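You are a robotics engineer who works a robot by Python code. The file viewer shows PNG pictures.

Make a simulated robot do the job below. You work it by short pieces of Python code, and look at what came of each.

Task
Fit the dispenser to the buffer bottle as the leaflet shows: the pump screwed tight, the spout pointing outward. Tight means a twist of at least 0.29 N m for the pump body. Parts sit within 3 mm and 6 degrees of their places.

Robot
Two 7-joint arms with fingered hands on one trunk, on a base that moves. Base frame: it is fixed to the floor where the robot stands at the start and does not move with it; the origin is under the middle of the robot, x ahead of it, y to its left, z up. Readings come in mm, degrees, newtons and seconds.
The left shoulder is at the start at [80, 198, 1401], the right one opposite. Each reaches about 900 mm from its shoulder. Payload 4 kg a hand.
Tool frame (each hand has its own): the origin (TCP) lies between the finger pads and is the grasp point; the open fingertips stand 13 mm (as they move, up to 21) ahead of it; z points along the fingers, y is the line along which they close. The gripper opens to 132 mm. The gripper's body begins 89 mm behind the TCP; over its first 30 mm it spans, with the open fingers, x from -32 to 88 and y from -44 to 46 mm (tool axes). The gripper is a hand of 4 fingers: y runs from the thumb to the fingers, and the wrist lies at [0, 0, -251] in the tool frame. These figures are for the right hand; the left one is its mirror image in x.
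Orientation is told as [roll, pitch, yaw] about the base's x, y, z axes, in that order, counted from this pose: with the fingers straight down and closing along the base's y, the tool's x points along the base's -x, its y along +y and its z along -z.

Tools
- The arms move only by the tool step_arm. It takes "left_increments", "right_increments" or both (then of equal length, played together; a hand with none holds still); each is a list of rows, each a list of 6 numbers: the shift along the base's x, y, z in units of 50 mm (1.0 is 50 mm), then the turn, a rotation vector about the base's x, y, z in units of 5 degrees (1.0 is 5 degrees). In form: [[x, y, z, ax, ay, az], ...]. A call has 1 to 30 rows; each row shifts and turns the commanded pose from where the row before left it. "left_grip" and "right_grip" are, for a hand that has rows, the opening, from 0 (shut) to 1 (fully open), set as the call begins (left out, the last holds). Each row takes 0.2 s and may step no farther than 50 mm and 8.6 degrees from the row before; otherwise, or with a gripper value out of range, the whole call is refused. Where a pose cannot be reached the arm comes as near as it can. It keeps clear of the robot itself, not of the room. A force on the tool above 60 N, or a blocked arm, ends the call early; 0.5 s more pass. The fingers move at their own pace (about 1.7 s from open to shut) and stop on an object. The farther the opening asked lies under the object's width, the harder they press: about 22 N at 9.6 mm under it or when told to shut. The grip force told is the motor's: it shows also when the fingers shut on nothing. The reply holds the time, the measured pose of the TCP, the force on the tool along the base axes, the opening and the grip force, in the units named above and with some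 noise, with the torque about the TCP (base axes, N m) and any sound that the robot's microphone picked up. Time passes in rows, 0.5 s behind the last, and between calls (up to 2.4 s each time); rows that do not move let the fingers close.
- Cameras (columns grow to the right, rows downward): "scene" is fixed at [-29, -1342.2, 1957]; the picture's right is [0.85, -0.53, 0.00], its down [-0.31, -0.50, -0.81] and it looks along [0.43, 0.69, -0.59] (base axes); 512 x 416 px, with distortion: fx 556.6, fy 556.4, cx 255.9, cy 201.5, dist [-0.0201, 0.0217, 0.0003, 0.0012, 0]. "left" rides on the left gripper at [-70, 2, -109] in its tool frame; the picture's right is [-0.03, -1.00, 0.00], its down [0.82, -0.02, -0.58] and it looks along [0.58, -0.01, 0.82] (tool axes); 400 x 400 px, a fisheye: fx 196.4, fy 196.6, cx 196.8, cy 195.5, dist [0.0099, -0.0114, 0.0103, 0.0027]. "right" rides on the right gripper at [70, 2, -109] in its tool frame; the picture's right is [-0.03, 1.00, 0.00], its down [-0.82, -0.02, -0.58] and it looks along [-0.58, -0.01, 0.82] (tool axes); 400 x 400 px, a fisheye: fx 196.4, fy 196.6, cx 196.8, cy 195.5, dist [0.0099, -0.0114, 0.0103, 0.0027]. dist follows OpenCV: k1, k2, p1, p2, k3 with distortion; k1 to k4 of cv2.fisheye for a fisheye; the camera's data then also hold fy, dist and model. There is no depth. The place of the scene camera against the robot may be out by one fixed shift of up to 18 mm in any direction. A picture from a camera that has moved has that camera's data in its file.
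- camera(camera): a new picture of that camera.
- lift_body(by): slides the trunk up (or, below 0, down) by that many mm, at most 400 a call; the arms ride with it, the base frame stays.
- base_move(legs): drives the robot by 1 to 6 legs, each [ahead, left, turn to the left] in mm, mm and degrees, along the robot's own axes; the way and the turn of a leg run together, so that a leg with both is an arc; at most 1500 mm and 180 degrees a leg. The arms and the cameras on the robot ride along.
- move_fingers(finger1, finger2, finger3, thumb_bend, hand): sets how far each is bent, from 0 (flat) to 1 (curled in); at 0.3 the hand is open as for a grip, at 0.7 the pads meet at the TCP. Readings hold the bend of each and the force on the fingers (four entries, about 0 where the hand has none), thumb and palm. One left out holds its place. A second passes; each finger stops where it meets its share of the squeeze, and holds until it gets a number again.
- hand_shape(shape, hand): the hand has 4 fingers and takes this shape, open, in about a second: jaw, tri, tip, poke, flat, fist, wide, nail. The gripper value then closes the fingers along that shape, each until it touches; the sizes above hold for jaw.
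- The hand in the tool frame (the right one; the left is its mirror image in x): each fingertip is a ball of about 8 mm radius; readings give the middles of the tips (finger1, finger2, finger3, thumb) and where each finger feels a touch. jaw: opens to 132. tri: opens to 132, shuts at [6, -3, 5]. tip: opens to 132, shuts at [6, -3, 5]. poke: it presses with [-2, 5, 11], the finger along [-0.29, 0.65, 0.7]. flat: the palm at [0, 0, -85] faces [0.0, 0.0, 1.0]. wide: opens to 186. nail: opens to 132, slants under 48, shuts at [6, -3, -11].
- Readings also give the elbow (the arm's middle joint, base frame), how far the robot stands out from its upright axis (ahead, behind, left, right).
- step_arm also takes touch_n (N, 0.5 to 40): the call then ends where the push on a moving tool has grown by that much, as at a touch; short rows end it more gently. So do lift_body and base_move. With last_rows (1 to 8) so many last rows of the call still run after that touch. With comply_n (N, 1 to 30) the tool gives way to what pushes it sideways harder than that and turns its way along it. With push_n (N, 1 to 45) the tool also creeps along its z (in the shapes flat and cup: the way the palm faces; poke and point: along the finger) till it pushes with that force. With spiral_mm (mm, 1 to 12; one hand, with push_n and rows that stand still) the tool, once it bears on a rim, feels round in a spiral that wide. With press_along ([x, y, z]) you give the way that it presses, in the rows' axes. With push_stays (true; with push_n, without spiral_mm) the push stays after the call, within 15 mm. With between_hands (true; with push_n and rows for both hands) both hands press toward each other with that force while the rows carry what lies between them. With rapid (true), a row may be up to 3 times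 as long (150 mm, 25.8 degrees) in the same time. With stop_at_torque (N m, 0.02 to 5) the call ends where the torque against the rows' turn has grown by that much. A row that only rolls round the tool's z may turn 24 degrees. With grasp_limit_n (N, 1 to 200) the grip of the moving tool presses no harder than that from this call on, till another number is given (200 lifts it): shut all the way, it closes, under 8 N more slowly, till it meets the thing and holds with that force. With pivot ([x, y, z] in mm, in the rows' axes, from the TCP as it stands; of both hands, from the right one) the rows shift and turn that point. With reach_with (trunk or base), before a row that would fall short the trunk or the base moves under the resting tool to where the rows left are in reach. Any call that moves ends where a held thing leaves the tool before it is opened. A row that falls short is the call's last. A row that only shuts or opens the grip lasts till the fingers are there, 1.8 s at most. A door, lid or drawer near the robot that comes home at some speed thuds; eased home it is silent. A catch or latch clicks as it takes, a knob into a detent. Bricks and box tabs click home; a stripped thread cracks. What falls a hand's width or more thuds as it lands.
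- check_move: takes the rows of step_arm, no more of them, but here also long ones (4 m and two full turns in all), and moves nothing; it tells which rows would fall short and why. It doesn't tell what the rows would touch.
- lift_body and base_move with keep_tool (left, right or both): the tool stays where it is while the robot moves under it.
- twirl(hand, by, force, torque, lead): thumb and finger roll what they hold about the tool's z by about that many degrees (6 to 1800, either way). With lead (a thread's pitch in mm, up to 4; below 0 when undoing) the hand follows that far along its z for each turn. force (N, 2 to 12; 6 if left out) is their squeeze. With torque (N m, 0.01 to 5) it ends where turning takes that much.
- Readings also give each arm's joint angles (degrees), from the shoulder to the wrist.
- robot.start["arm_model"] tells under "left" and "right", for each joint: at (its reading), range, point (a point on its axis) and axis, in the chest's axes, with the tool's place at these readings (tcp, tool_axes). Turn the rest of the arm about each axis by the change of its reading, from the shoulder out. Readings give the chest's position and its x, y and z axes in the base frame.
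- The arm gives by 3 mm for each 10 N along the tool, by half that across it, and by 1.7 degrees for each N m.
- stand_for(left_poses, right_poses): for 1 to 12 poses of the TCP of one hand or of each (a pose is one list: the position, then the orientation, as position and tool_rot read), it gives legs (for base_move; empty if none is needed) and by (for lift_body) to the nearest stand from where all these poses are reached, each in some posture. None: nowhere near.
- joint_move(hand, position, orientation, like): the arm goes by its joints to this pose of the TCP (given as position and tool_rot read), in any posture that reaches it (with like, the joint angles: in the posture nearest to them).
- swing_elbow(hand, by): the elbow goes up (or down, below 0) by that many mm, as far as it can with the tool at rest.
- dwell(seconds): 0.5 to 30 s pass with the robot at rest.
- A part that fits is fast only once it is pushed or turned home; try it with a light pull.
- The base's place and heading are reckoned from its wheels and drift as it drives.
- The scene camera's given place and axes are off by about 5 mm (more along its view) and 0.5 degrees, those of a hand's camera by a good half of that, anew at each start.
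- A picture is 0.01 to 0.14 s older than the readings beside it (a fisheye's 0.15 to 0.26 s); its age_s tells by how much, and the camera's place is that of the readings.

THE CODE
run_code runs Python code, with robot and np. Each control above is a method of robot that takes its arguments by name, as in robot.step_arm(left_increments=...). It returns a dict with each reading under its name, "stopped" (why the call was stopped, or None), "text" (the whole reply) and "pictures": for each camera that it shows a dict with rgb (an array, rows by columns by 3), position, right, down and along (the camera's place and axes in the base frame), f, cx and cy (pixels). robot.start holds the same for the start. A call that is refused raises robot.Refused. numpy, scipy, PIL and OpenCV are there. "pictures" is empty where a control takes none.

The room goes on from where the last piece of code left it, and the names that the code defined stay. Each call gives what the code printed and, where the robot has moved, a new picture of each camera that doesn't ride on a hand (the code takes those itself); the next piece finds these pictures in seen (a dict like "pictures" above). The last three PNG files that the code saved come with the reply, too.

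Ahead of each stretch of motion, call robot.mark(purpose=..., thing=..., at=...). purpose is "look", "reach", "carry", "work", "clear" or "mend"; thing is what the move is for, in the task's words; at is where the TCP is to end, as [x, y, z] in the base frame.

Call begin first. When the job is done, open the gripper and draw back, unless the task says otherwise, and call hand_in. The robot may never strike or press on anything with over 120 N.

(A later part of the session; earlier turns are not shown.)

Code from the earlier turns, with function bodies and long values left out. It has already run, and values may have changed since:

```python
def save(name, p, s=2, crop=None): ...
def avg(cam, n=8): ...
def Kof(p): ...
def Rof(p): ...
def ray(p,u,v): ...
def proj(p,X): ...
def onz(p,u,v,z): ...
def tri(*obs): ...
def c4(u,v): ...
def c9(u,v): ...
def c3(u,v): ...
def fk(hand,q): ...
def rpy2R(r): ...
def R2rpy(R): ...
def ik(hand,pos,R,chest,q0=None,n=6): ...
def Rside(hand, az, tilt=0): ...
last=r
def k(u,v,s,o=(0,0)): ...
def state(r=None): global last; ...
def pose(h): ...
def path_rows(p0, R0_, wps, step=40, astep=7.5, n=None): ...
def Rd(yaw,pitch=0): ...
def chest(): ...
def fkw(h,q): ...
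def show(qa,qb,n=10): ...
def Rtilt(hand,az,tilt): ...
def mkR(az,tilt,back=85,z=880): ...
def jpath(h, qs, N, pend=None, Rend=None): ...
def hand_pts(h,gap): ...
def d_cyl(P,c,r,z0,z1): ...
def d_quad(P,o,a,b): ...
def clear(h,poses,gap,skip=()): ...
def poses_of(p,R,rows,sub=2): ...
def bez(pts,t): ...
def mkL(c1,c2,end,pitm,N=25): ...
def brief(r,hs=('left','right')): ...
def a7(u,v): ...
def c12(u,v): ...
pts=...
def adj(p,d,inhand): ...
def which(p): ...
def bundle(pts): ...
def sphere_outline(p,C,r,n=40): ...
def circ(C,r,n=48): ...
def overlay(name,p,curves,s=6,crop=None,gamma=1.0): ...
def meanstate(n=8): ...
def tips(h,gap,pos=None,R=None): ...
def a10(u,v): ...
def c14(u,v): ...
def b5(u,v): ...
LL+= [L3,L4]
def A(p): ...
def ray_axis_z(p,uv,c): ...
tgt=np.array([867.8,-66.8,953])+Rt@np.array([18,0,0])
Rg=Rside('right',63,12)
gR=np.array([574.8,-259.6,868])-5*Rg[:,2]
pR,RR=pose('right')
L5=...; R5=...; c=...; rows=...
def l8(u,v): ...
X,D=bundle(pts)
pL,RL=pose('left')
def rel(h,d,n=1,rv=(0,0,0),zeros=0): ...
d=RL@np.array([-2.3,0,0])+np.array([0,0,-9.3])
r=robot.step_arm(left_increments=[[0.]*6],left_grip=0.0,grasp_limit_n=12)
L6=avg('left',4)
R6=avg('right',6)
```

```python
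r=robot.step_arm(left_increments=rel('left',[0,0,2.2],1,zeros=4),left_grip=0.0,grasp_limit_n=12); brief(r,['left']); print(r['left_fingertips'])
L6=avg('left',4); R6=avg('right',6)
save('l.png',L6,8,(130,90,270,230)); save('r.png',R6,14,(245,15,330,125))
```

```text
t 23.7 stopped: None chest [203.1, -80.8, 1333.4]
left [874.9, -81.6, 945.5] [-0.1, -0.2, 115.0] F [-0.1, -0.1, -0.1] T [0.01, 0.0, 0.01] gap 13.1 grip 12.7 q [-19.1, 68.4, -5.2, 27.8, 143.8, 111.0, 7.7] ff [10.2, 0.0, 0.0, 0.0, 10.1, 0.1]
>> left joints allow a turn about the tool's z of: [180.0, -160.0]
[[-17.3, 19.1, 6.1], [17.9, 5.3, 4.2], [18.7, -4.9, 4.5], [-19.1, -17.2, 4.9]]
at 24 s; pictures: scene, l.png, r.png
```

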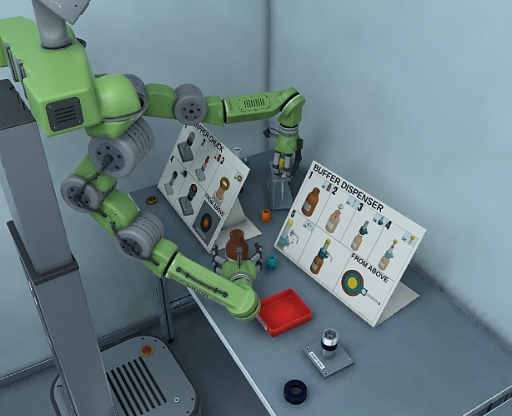

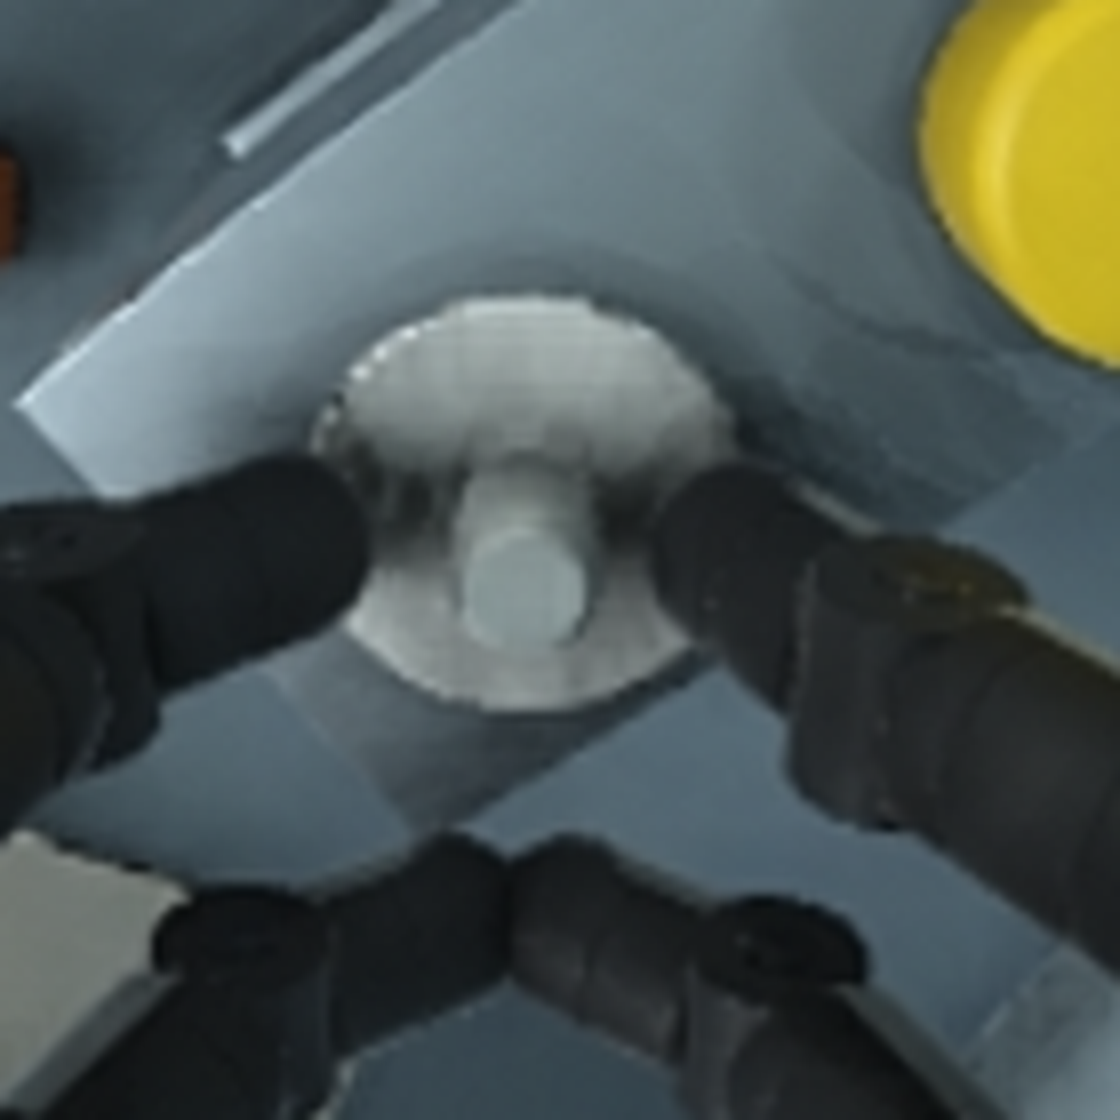

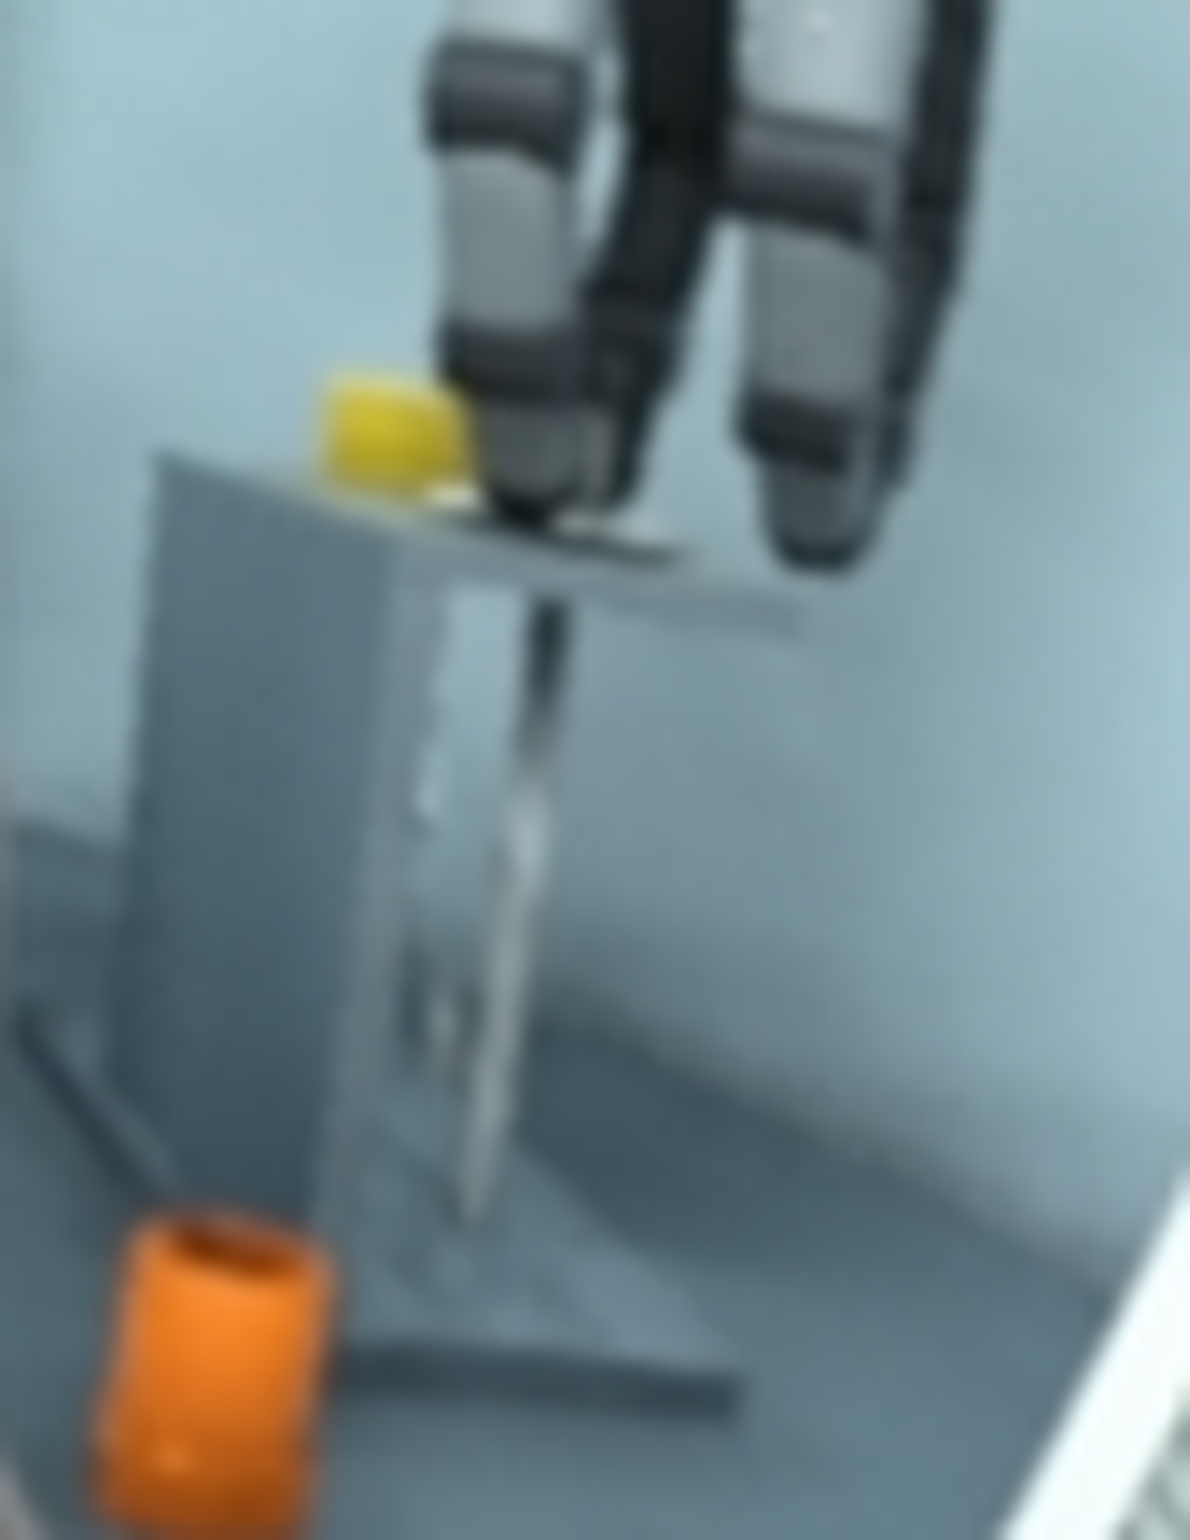

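```python
def enh(name,p,crop,s,lo,hi):
    a=p['rgb'].astype(float); a=np.clip((a-lo)/(hi-lo),0,1)*255
    save(name,a.astype(np.uint8),s,crop)
L6=avg('left',16)
enh('a.png',L6,(160,120,230,185),14,20,200)
enh('b.png',L5,(160,112,230,177),14,60,200)
print(last['text'])
```

```text
clock: 23.7
left_position: [874.9, -81.6, 945.5]
left_tool_rot: [-0.1, -0.2, 115.0]
left_contact_force: [-0.1, -0.1, -0.1]
left_mean force: [-0.02, 0.27, -0.2]
left_ft_torque: [0.01, 0.0, 0.01]
left_finger_gap: 13.1
left_gripper_force: 12.7
left_shape: tri
left_bend: [0.63, 0.71, 0.71, 0.64]
left_finger forces: [10.2, 0.0, 0.0, 0.0, 10.1, 0.1]
left_fingertips: [[-17.3, 19.1, 6.1], [17.9, 5.3, 4.2], [18.7, -4.9, 4.5], [-19.1, -17.2, 4.9]]
left_touch: [[-15.4, 18.8, 14.4], -, -, [-21.8, -19.5, 14.3]]
left_joint angles: [-19.1, 68.4, -5.2, 27.8, 143.8, 111.0, 7.7]
left_elbow: [583.8, 14.1, 1229.9]
right_position: [571.1, -262.3, 870.6]
right_tool_rot: [-0.6, 78.2, -117.5]
right_contact_force: [-0.1, 0.1, -0.6]
right_mean force: [0.26, 0.08, -0.13]
right_ft_torque: [-0.01, 0.0, -0.02]
right_finger_gap: 104.8
right_gripper_force: 0.1
right_shape: jaw
right_bend: [0.38, 0.38, 0.38, 0.39]
right_finger forces: [0.0, 0.0, 0.0, 0.0, 0.0, 0.0]
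right_fingertips: [[17.6, 61.0, 5.2], [-18.3, 61.1, 4.6], [-19.0, -60.4, 4.3], [18.2, -59.6, 6.4]]
right_joint angles: [49.6, -39.8, 69.2, 36.9, 118.6, -132.9, 20.2]
right_elbow: [286.6, -281.9, 1078.9]
left joints allow a turn about the tool's z of: [180.0, -160.0]
trunk travel left (down, up): [-743.0, 97.0]
robot x, y, heading: [200.5, -75.4, 0.5]
stands out: [733.0, 275.0, 283.0, 461.0]
chest position: [203.1, -80.8, 1333.4]
chest axes: [[1.0, 0.0073, -0.0024], [-0.0073, 1.0, 0.0009], [0.0024, -0.0009, 1.0]]
at 24 s; pictures: a.png, b.png
```

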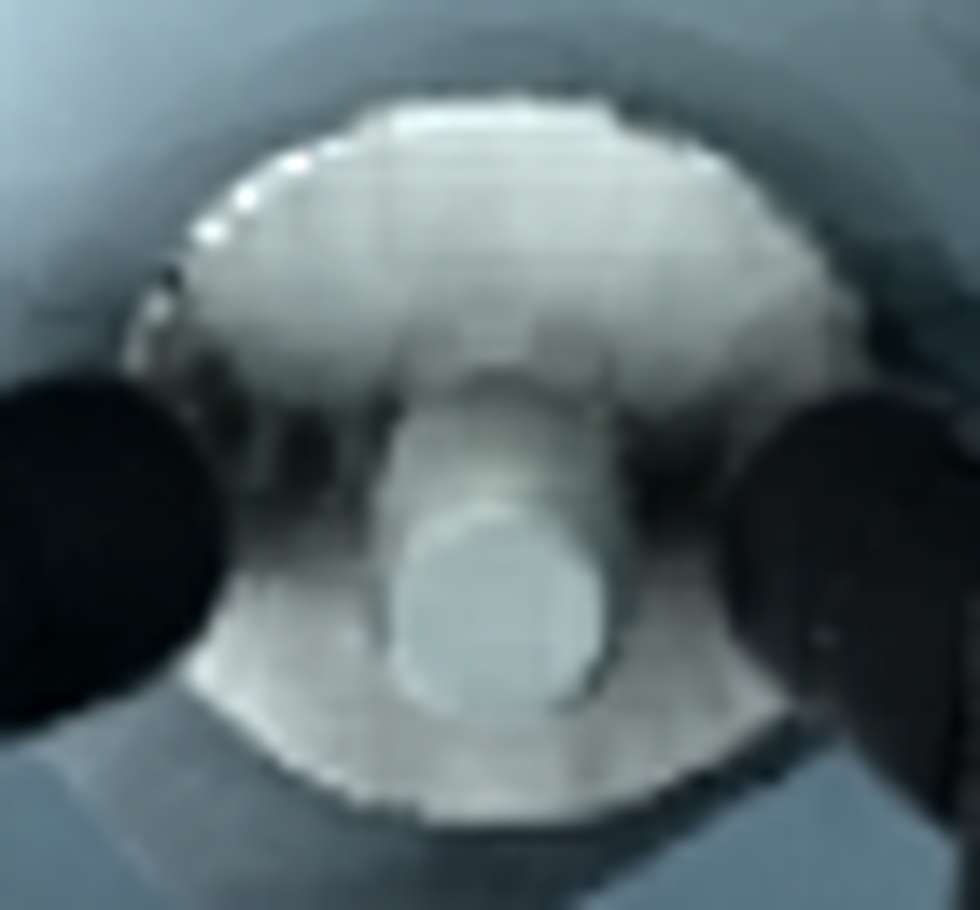

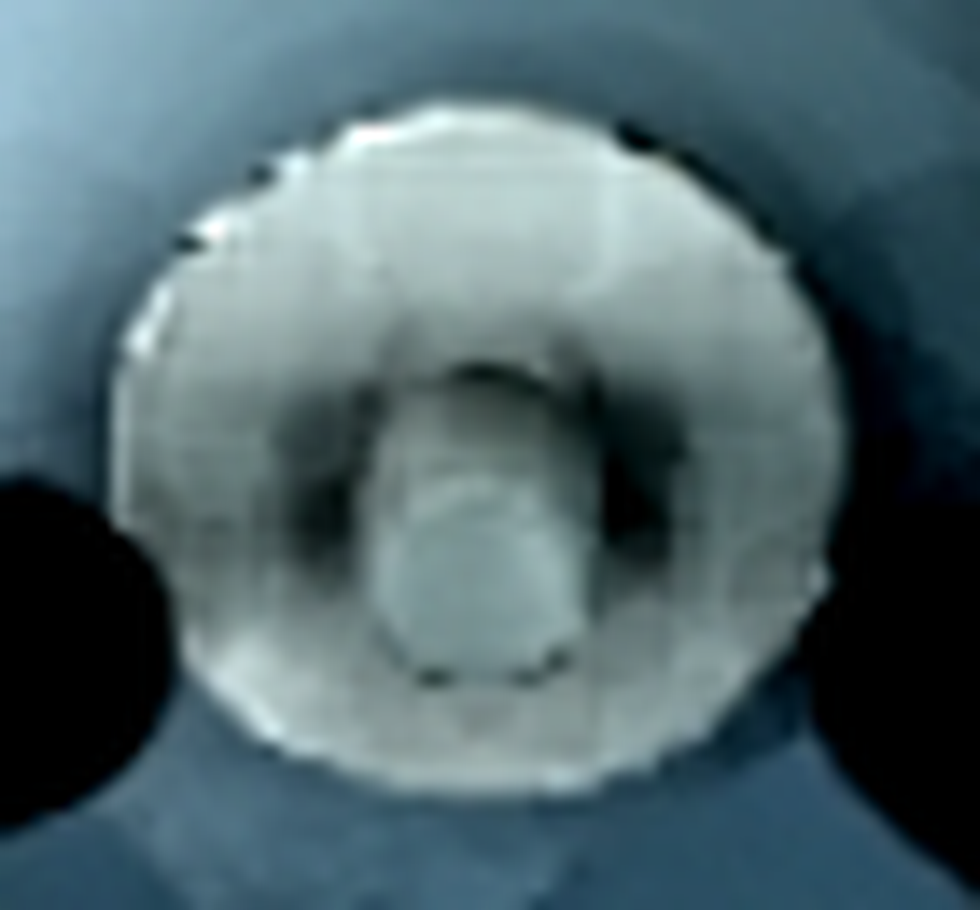

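```python
pL,RL=pose('left')
robot.mark(purpose='carry',thing='intake tube',at=[595,-260,1085])
rows=rel('left',[0,0,12],2)+rel('left',[0,0,120],6)
print(robot.check_move(left_increments=rows)['text'][:200])
r=robot.step_arm(left_increments=rows); brief(r,['left']); print(r['left_fingertips'],r.get('left_touch'))
L7=avg('left',4); R7=avg('right',6)
save('l.png',L7,6,(110,70,290,230)); save('r.png',R7,10,(235,0,340,125))
```

```text
every row is in reach
left fingertips at the last pose, as now bent (base frame): [[850.0, -73.0, 1073.0], [878.0, -100.0, 1075.0], [887.0, -96.0, 1075.0], [883.0, -57.0, 1074.0]]
t 25.6 stopped: None chest [202.9, -80.9, 1333.4]
left [874.8, -79.2, 1079.8] [-0.1, -0.2, 115.1] F [-0.4, -0.1, -0.2] T [0.0, 0.01, 0.05] gap 13.1 grip 12.4 q [-19.0, 65.8, 13.1, 29.7, 126.3, 139.4, -10.0] ff [9.8, 0.0, 0.0, 0.0, 9.9, 0.1]
>> left joints allow a turn about the tool's z of: [170.0, -180.0]
[[-17.3, 19.1, 6.1], [17.9, 5.3, 4.2], [18.7, -4.9, 4.5], [-19.1, -17.2, 4.9]] [[-14.6, 19.1, 14.9], None, None, [-21.0, -20.2, 14.6]]
at 26 s; pictures: scene, l.png, r.png
```

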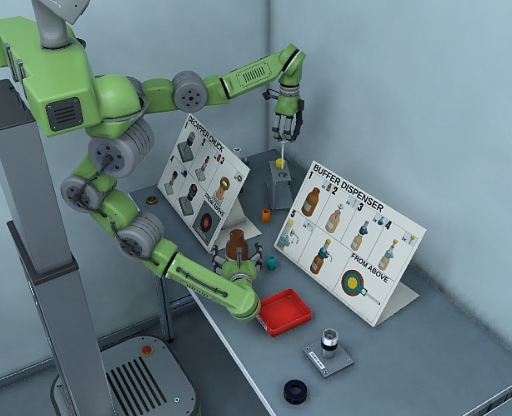

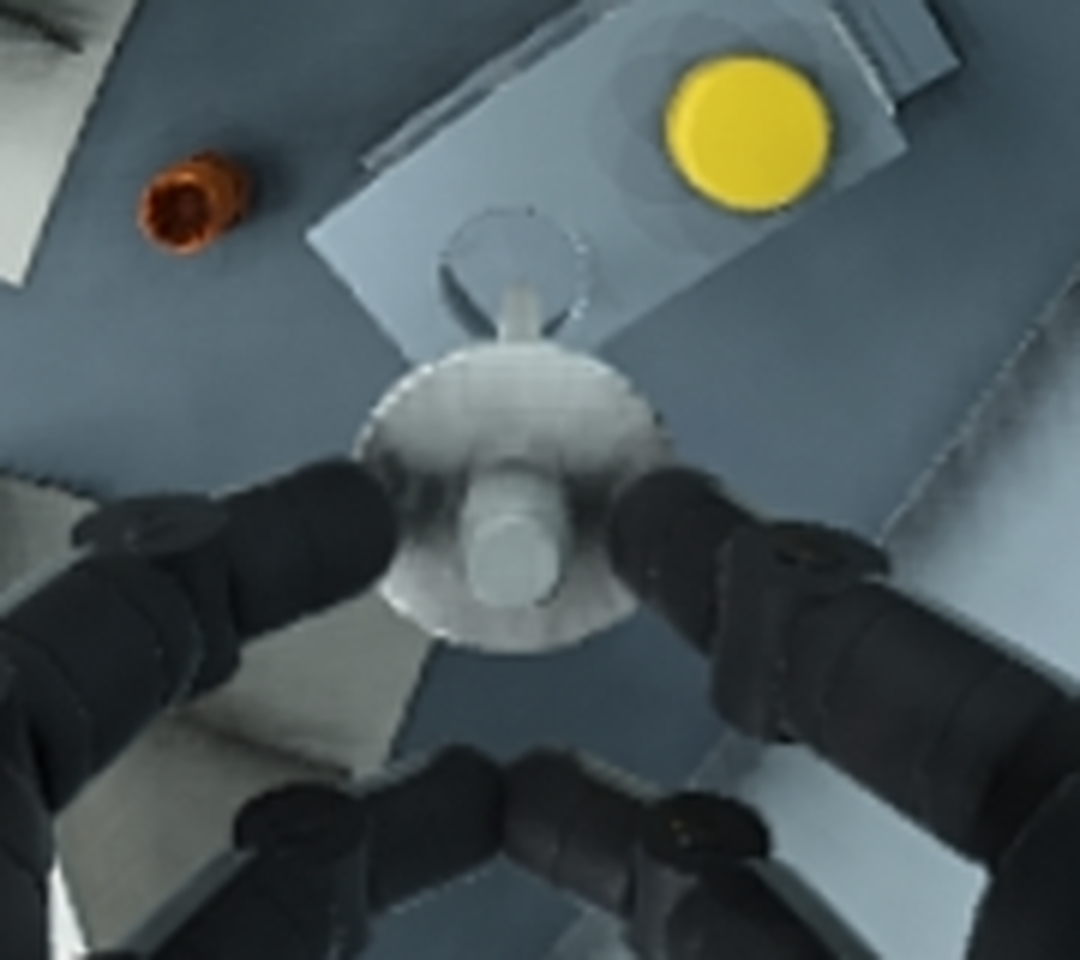

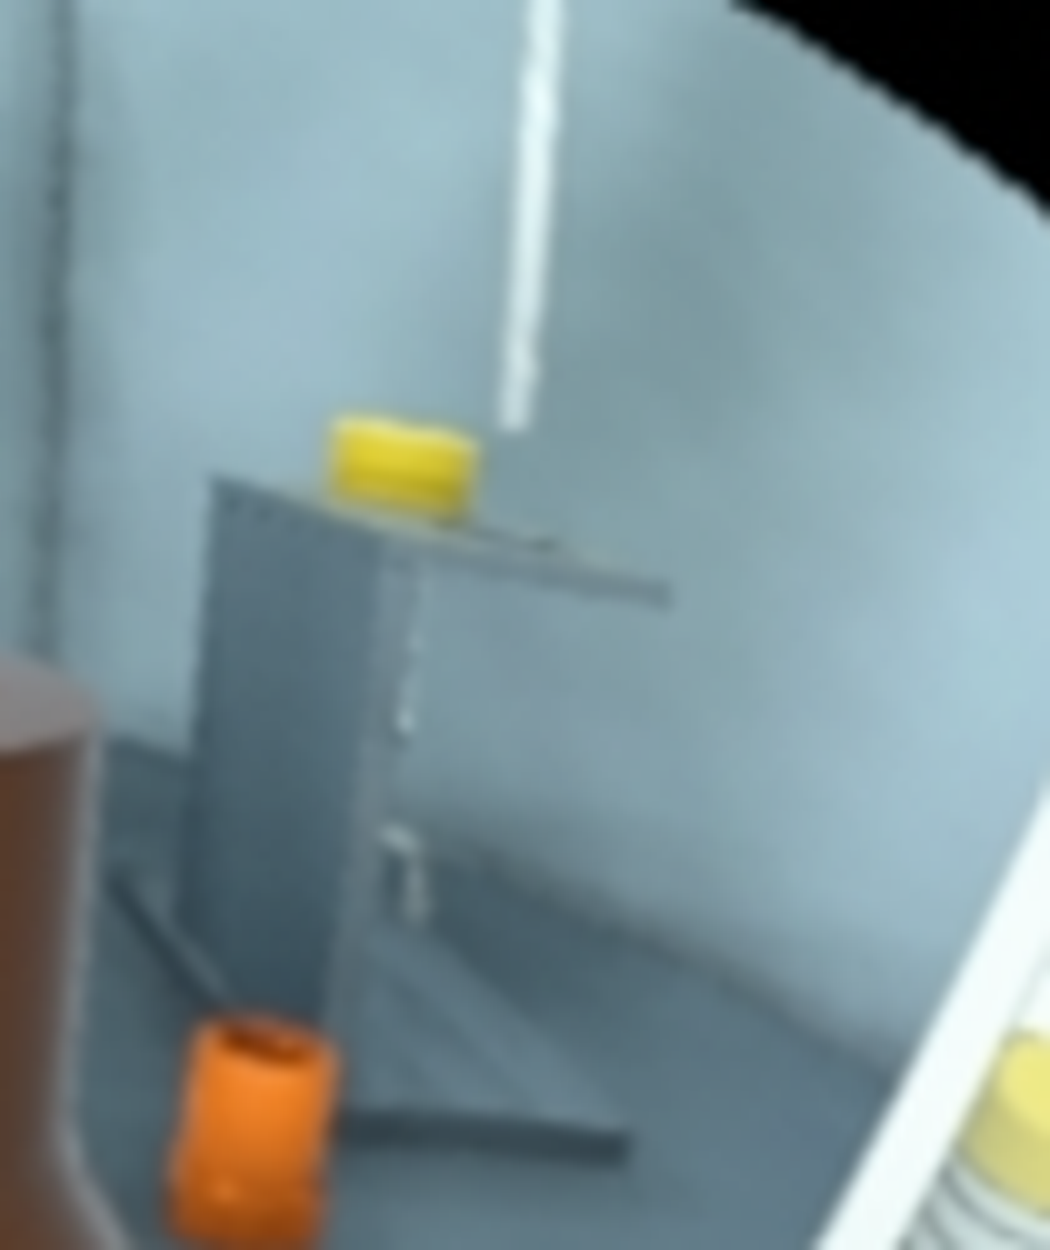

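```python
LL+=[L6,L7]
pL,RL=pose('left'); pR,RR=pose('right')
def l6(u,v): return k(u,v,6,(110,70))
tp=tri((A(L7),*l6(520,286)),(A(R7),*k(514,430,10,(235,0)))); print('tube tip',tp,(tp[0]-pL)@RL)
tip_t=(tp[0]-pL)@RL
Rend=Rd(178)
end=np.array([575.5,-259.3,955])-Rend@np.array([-18.8,-0.3,tip_t[2]])
wps=[]; N=14
ease=lambda t:(3*t*t-2*t**3)*0.6+0.4*t
for i in range(1,N+1):
    t=ease(i/N); wps.append((bez([pL,[790,-150,1115],[700,-250,1110],end],t),Rd(115+63*t),1))
rowsL=path_rows(pL,RL,wps)
dR=RR[:,1]*2.6+np.array([0,0,-6])
rowsR=rel('right',dR,2,zeros=N-2)
print(end,clear('left',poses_of(pL,RL,rowsL),25))
c=robot.check_move(left_increments=rowsL,right_increments=rowsR); print(c['text'][:300])
```

```text
tube tip (array([868.3, -64.2, 949.6]), [2.4, 2.4]) [-15.89  -0.25 130.26]
[ 594.28 -260.26 1085.26] {'table': (262, 0), 'bottle': (127, 28), 'decap': (38, 16), 'buffer': (83, 7), 'chuck': (399, 28), 'tray': (259, 28), 'teal': (232, 28), 'orange': (232, 0)}
every row is in reach
left fingertips at the last pose, as now bent (base frame): [[575.0, -281.0, 1078.0], [612.0, -268.0, 1080.0], [612.0, -258.0, 1080.0], [576.0, -244.0, 1079.0]]
right fingertips at the last pose, as now bent (base frame): [[632.0, -283.0, 880.0], [629.0, -290.0, 845.0], [520.0,
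at 26 s; pictures: scene
```

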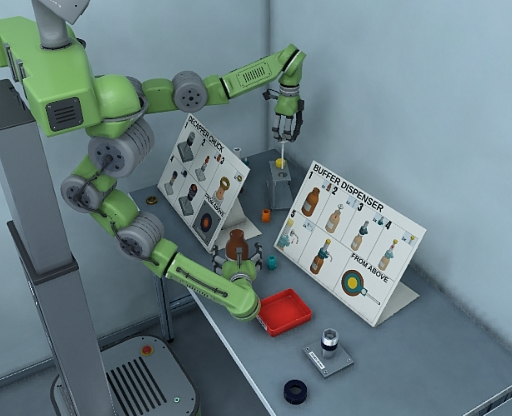

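```python
robot.mark(purpose='carry',thing='intake tube',at=end.round().tolist())
r=robot.step_arm(left_increments=rowsL,right_increments=rowsR,right_grip=0.65); brief(r); print(r['left_fingertips'],r.get('left_touch'))
L8=avg('left',8); R8=avg('right',8); LL.append(L8)
save('l.png',L8,6,(110,50,290,210)); save('r.png',R8,4,(80,0,320,280))
```

```text
t 29.0 stopped: None chest [201.2, -80.8, 1355.1]
left [593.2, -262.6, 1083.9] [0.1, 0.2, 177.8] F [-0.2, 0.3, -0.1] T [-0.01, -0.02, 0.0] gap 13.0 grip 12.3 q [-51.0, 12.9, 75.6, 30.1, 104.6, 165.0, 63.0] ff [9.6, 0.1, 0.1, 0.0, 9.6, 0.1]
right [575.3, -263.3, 864.2] [-0.5, 78.3, -117.4] F [0.0, 0.1, -0.5] T [0.0, 0.03, 0.02] gap 85.1 grip 0.0 q [49.0, -32.6, 57.0, 41.2, 117.7, -131.5, 18.7] ff [0.0, 0.0, 0.0, 0.0, 0.0, 0.1]
>> left joints allow a turn about the tool's z of: [250.0, -100.0]
>> right joints allow a turn about the tool's z of: [170.0, -210.0]
[[-17.3, 19.1, 6.1], [17.9, 5.3, 4.2], [18.7, -4.9, 4.5], [-19.1, -17.2, 4.9]] [[-14.3, 18.2, 15.0], None, None, [-20.7, -20.2, 14.2]]
at 29 s; pictures: scene, l.png, r.png
```

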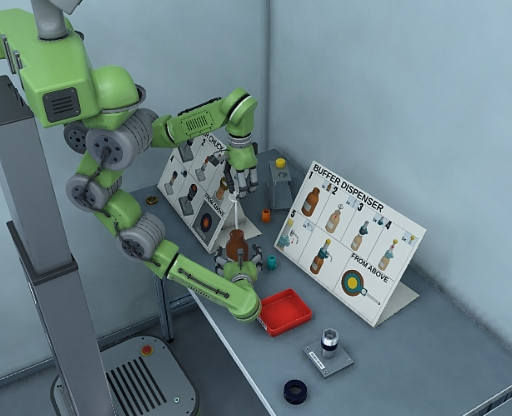

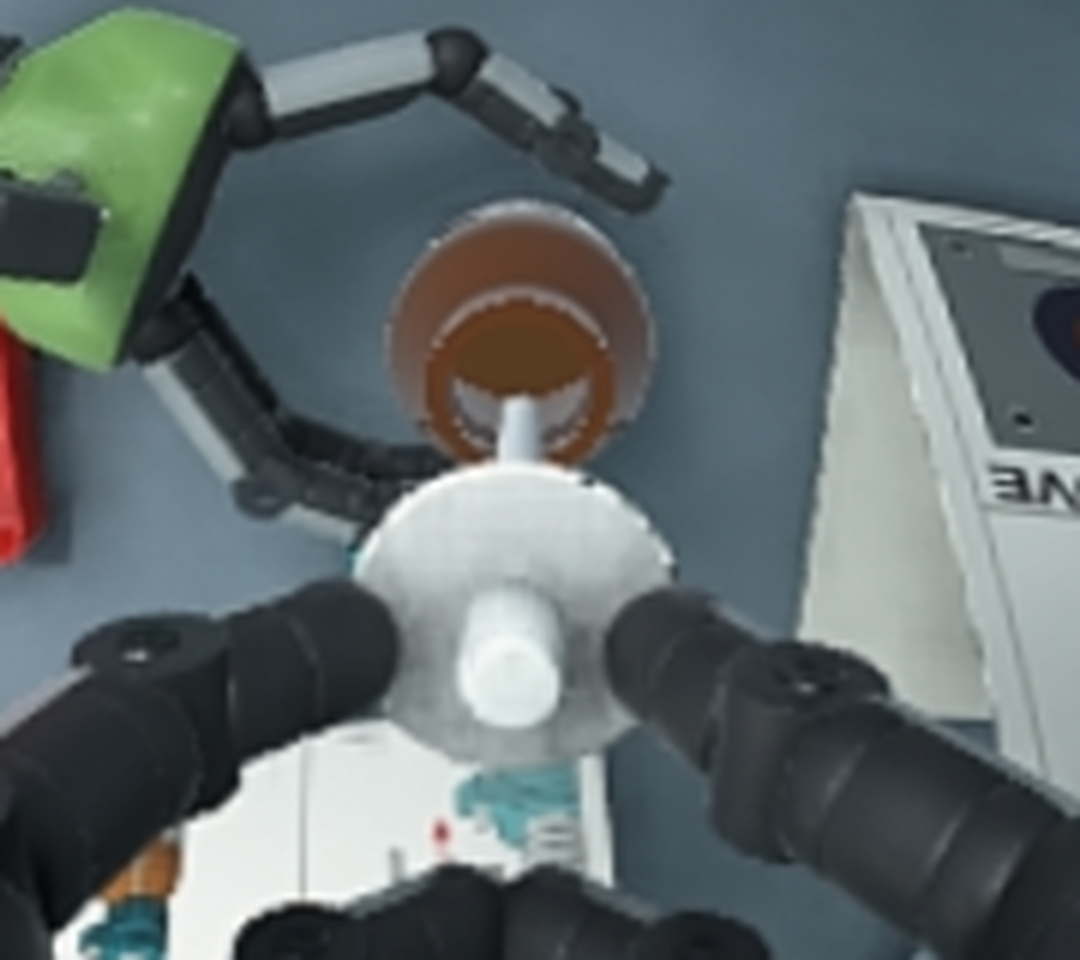

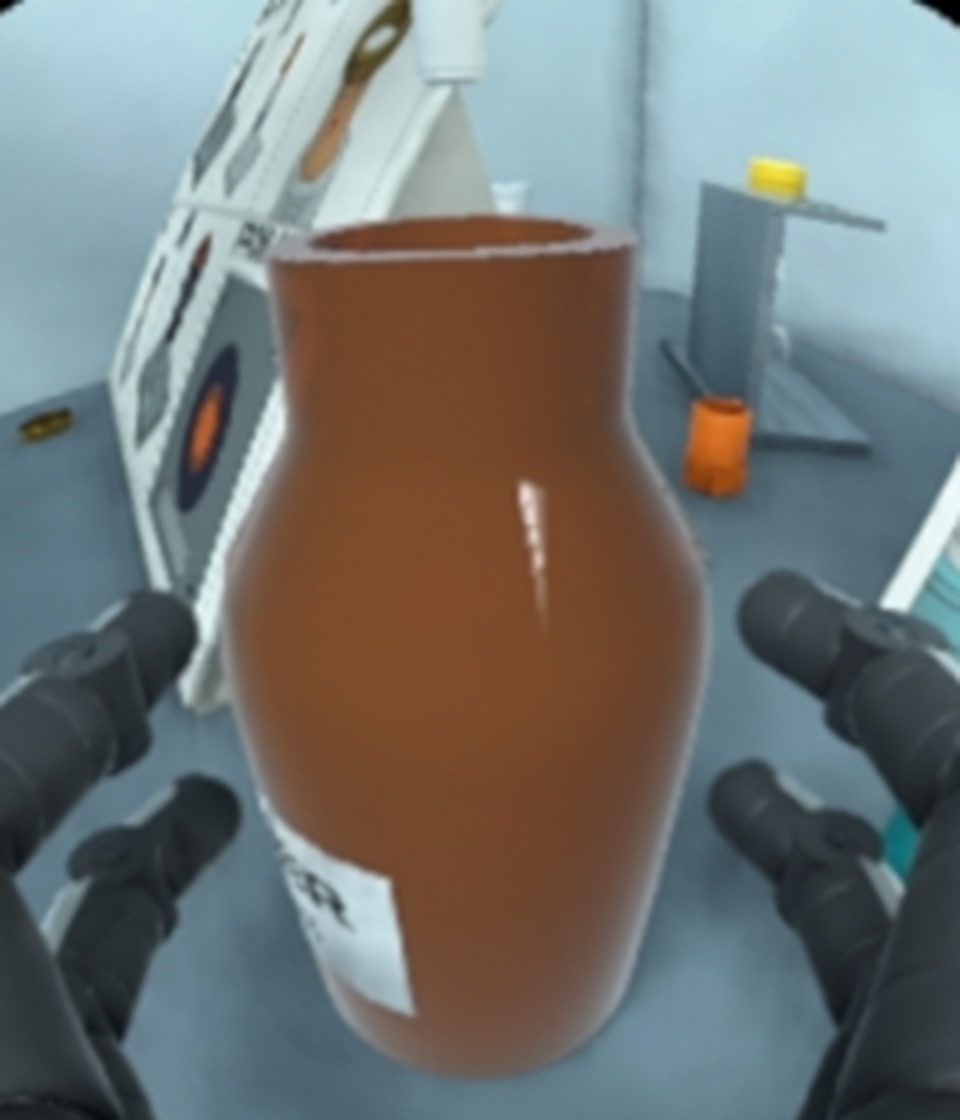

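```python
pL,RL=pose('left')
robot.mark(purpose='carry',thing='intake tube',at=[593,-262,955])
rows=rel('left',[0,0,-30],2)+rel('left',[0,0,-75],3)+rel('left',[0,0,-13],1)
r=robot.step_arm(left_increments=rows); brief(r,['left'])
L9=avg('left',8); R9=avg('right',8); LL.append(L9)
save('l.png',L9,6,(110,70,290,230)); save('r.png',R9,8,(120,0,270,120))
```

```text
t 30.6 stopped: None chest [201.8, -78.4, 1353.4]
left [592.1, -261.5, 965.0] [0.0, 0.1, 177.8] F [0.0, -0.1, -0.1] T [-0.01, 0.01, -0.05] gap 13.0 grip 12.1 q [-51.0, 7.3, 59.9, 41.4, 126.8, 138.9, 85.2] ff [9.6, 0.1, 0.0, 0.0, 9.6, 0.0]
>> left joints allow a turn about the tool's z of: [270.0, -100.0]
at 31 s; pictures: scene, l.png, r.png
```

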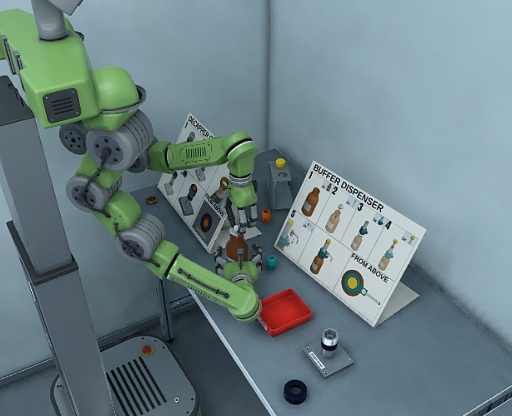

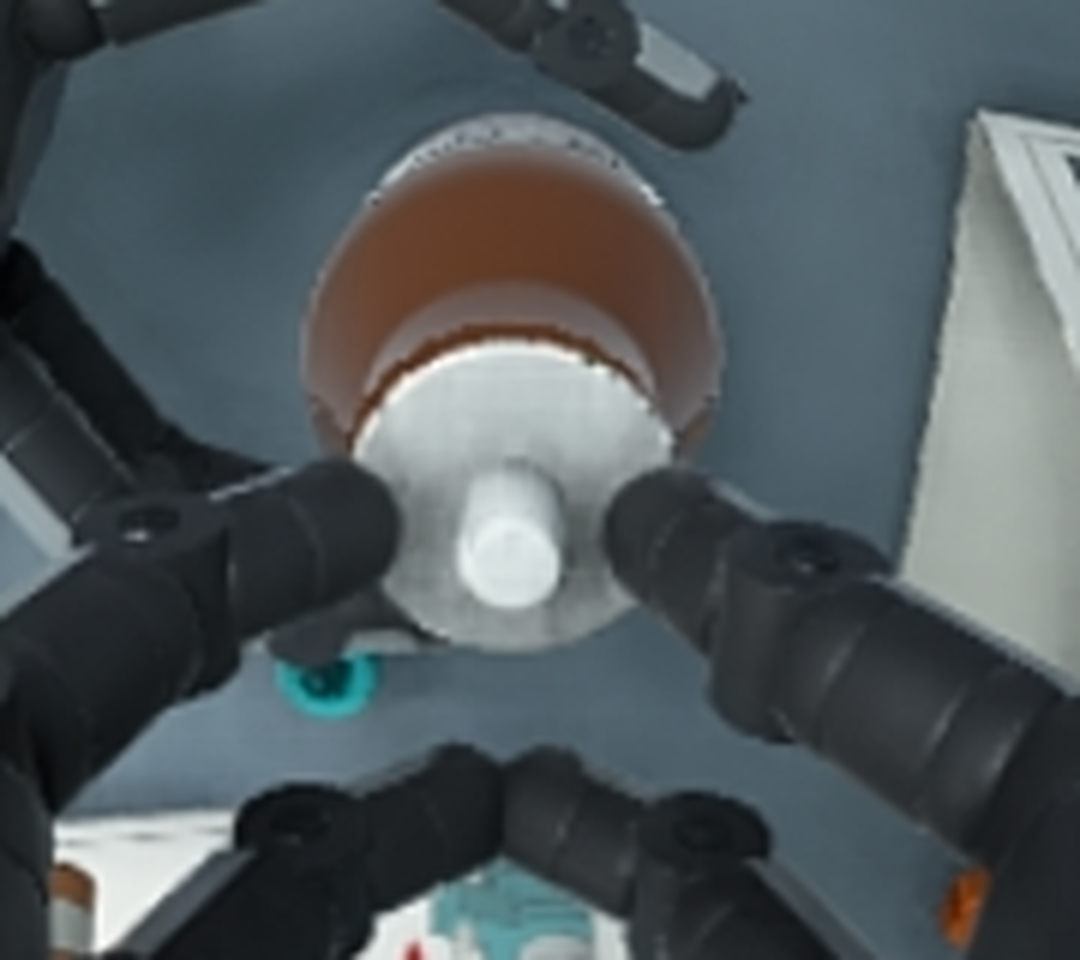

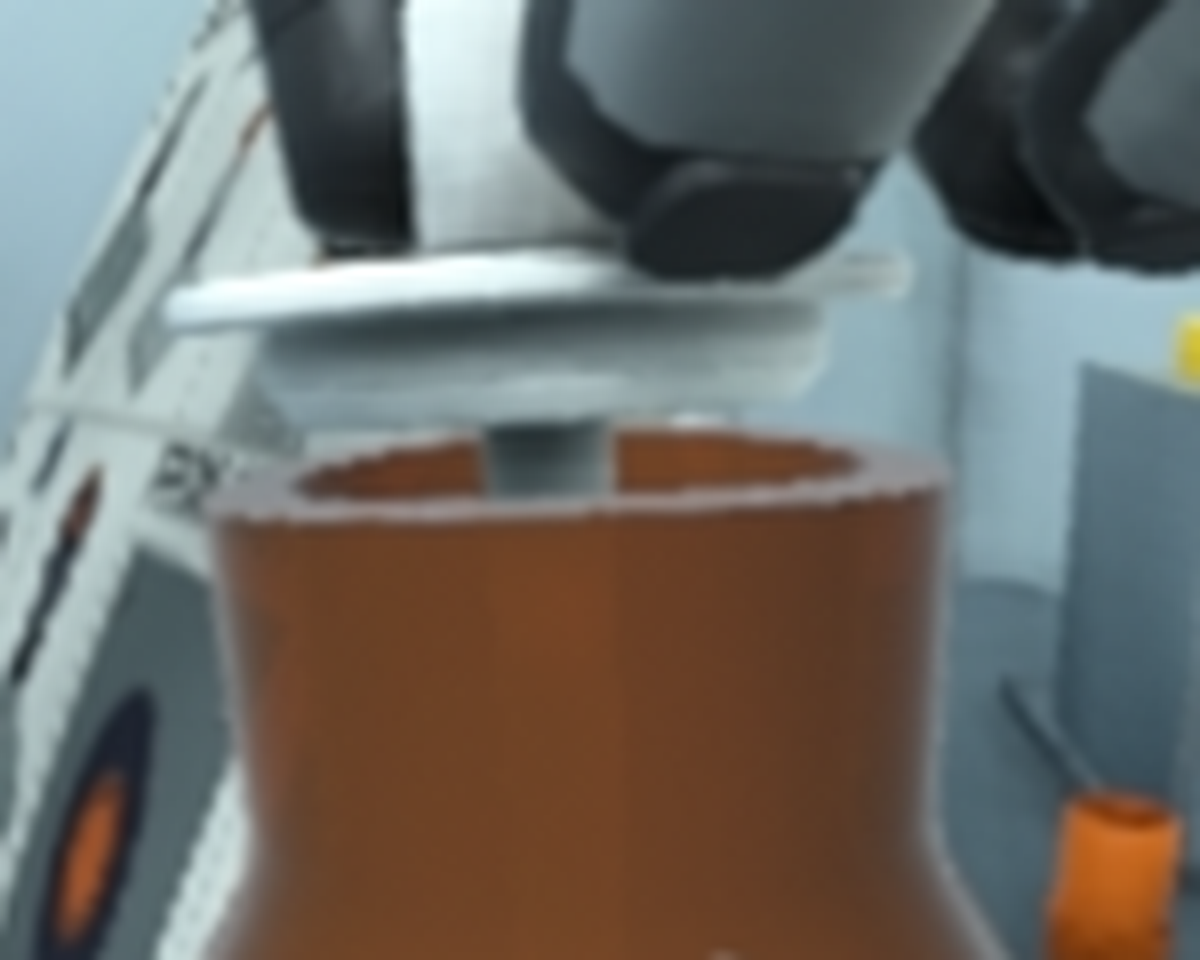

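```python
rows=rel('left',[1.9,0,-2],1)+rel('left',[0,0,-6],2)+rel('left',[0,0,-6],5)
r=robot.step_arm(left_increments=rows,touch_n=2.5); brief(r,['left']); print(r.get('left_touch'))
R10=avg('right',6)
save('r.png',R10,8,(120,0,270,120))
```

```text
t 32.6 stopped: stopped in row 8 (left hand): the force on the tool changed by as much as was asked; the commanded pose now lies on the row's line, as far along as the tool got chest [201.9, -78.5, 1353.3]
left [596.4, -262.9, 955.6] [0.0, 0.1, 177.8] F [-0.5, -0.2, -0.1] T [0.0, 0.04, 0.02] gap 13.1 grip 11.9 q [-50.8, 8.5, 57.2, 41.8, 128.3, 136.8, 86.5] ff [10.1, 0.1, 0.0, 0.0, 9.7, 0.0]
>> left joints allow a turn about the tool's z of: [270.0, -100.0]
>> stopped in row 8 (left hand): the force on the tool changed by as much as was asked; the commanded pose now lies on the row's line, as far along as the tool got
[[-17.9, 18.0, 14.1], None, None, [-18.0, -18.9, 14.2]]
at 33 s; pictures: scene, r.png
```

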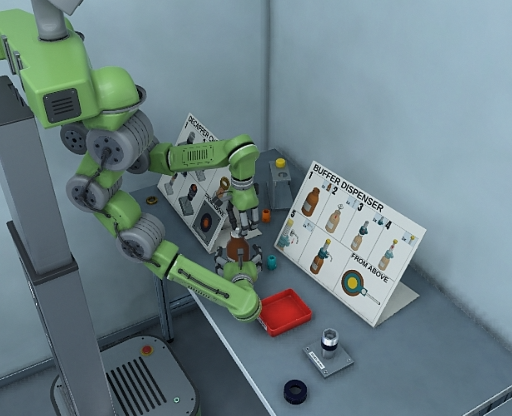

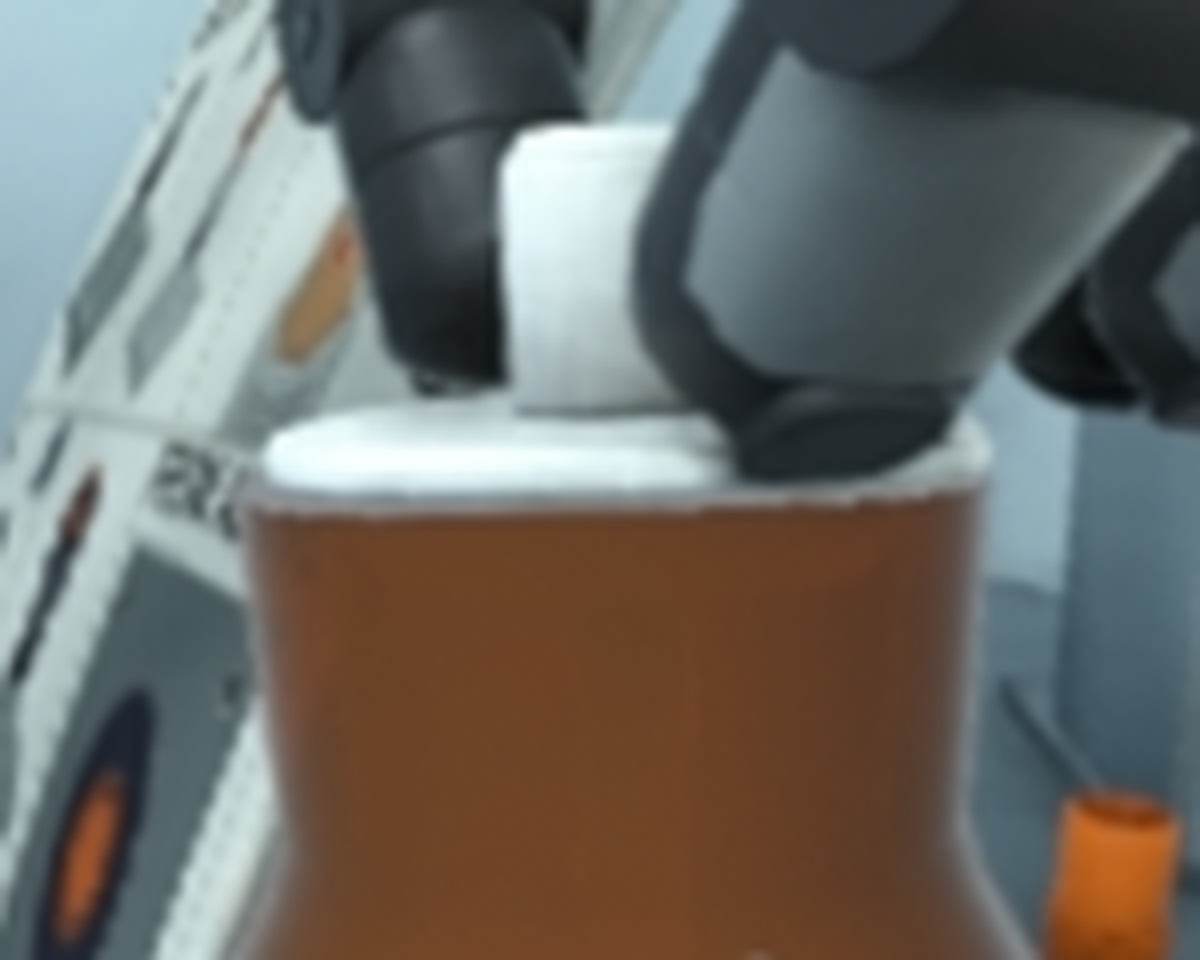

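```python
pL,RL=pose('left')
robot.mark(purpose='clear',thing='intake tube',at=(pL+[0,0,45]).round().tolist())
rows=[[0.]*6]*2+rel('left',[0,0,10],1)+rel('left',[0,0,35],1)
r=robot.step_arm(left_increments=rows,left_grip=0.35,grasp_limit_n=200); brief(r,['left'])
L11=avg('left',6); R11=avg('right',6); LL.append(L11)
save('r.png',R11,8,(120,0,270,120)); save('l.png',L11,6,(110,70,290,230))
pL,RL=pose('left')
wps=[]; N=20
endP=np.array([836,179,985])
for i in range(1,N+1):
    t=ease(i/N); wps.append((bez([pL,[600,-265,1190],[740,-200,1170],[850,60,1160],endP],t),Rd(178+12*t),1))
rowsL=path_rows(pL,RL,wps)
print(np.linalg.norm(np.array(rowsL)[:,:3],axis=1).max()*50, clear('left',poses_of(pL,RL,rowsL),70))
print(robot.check_move(left_increments=rowsL)['text'][:300])
```

```text
t 34.6 stopped: None chest [201.6, -78.4, 1353.3]
left [596.1, -264.3, 1004.2] [0.1, 0.1, 177.7] F [-0.9, -0.3, -0.2] T [0.0, -0.01, 0.02] gap 47.4 grip 0.1 q [-50.9, 9.1, 64.8, 37.8, 122.0, 145.2, 80.3] ff [0.0, 0.1, 0.0, 0.0, 0.0, 0.1]
>> left joints allow a turn about the tool's z of: [260.0, -100.0]
46.94292527486039 {'table': (167, 40), 'bottle': (49, 0), 'decap': (52, 40), 'buffer': (142, 22), 'chuck': (344, 0), 'tray': (175, 0), 'teal': (152, 0), 'orange': (233, 0)}
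every row is in reach
left fingertips at the last pose, as now bent (base frame): [[824.0, 147.0, 977.0], [859.0, 154.0, 977.0], [848.0, 215.0, 977.0], [813.0, 208.0, 977.0]]
at 35 s; pictures: scene, r.png, l.png
```

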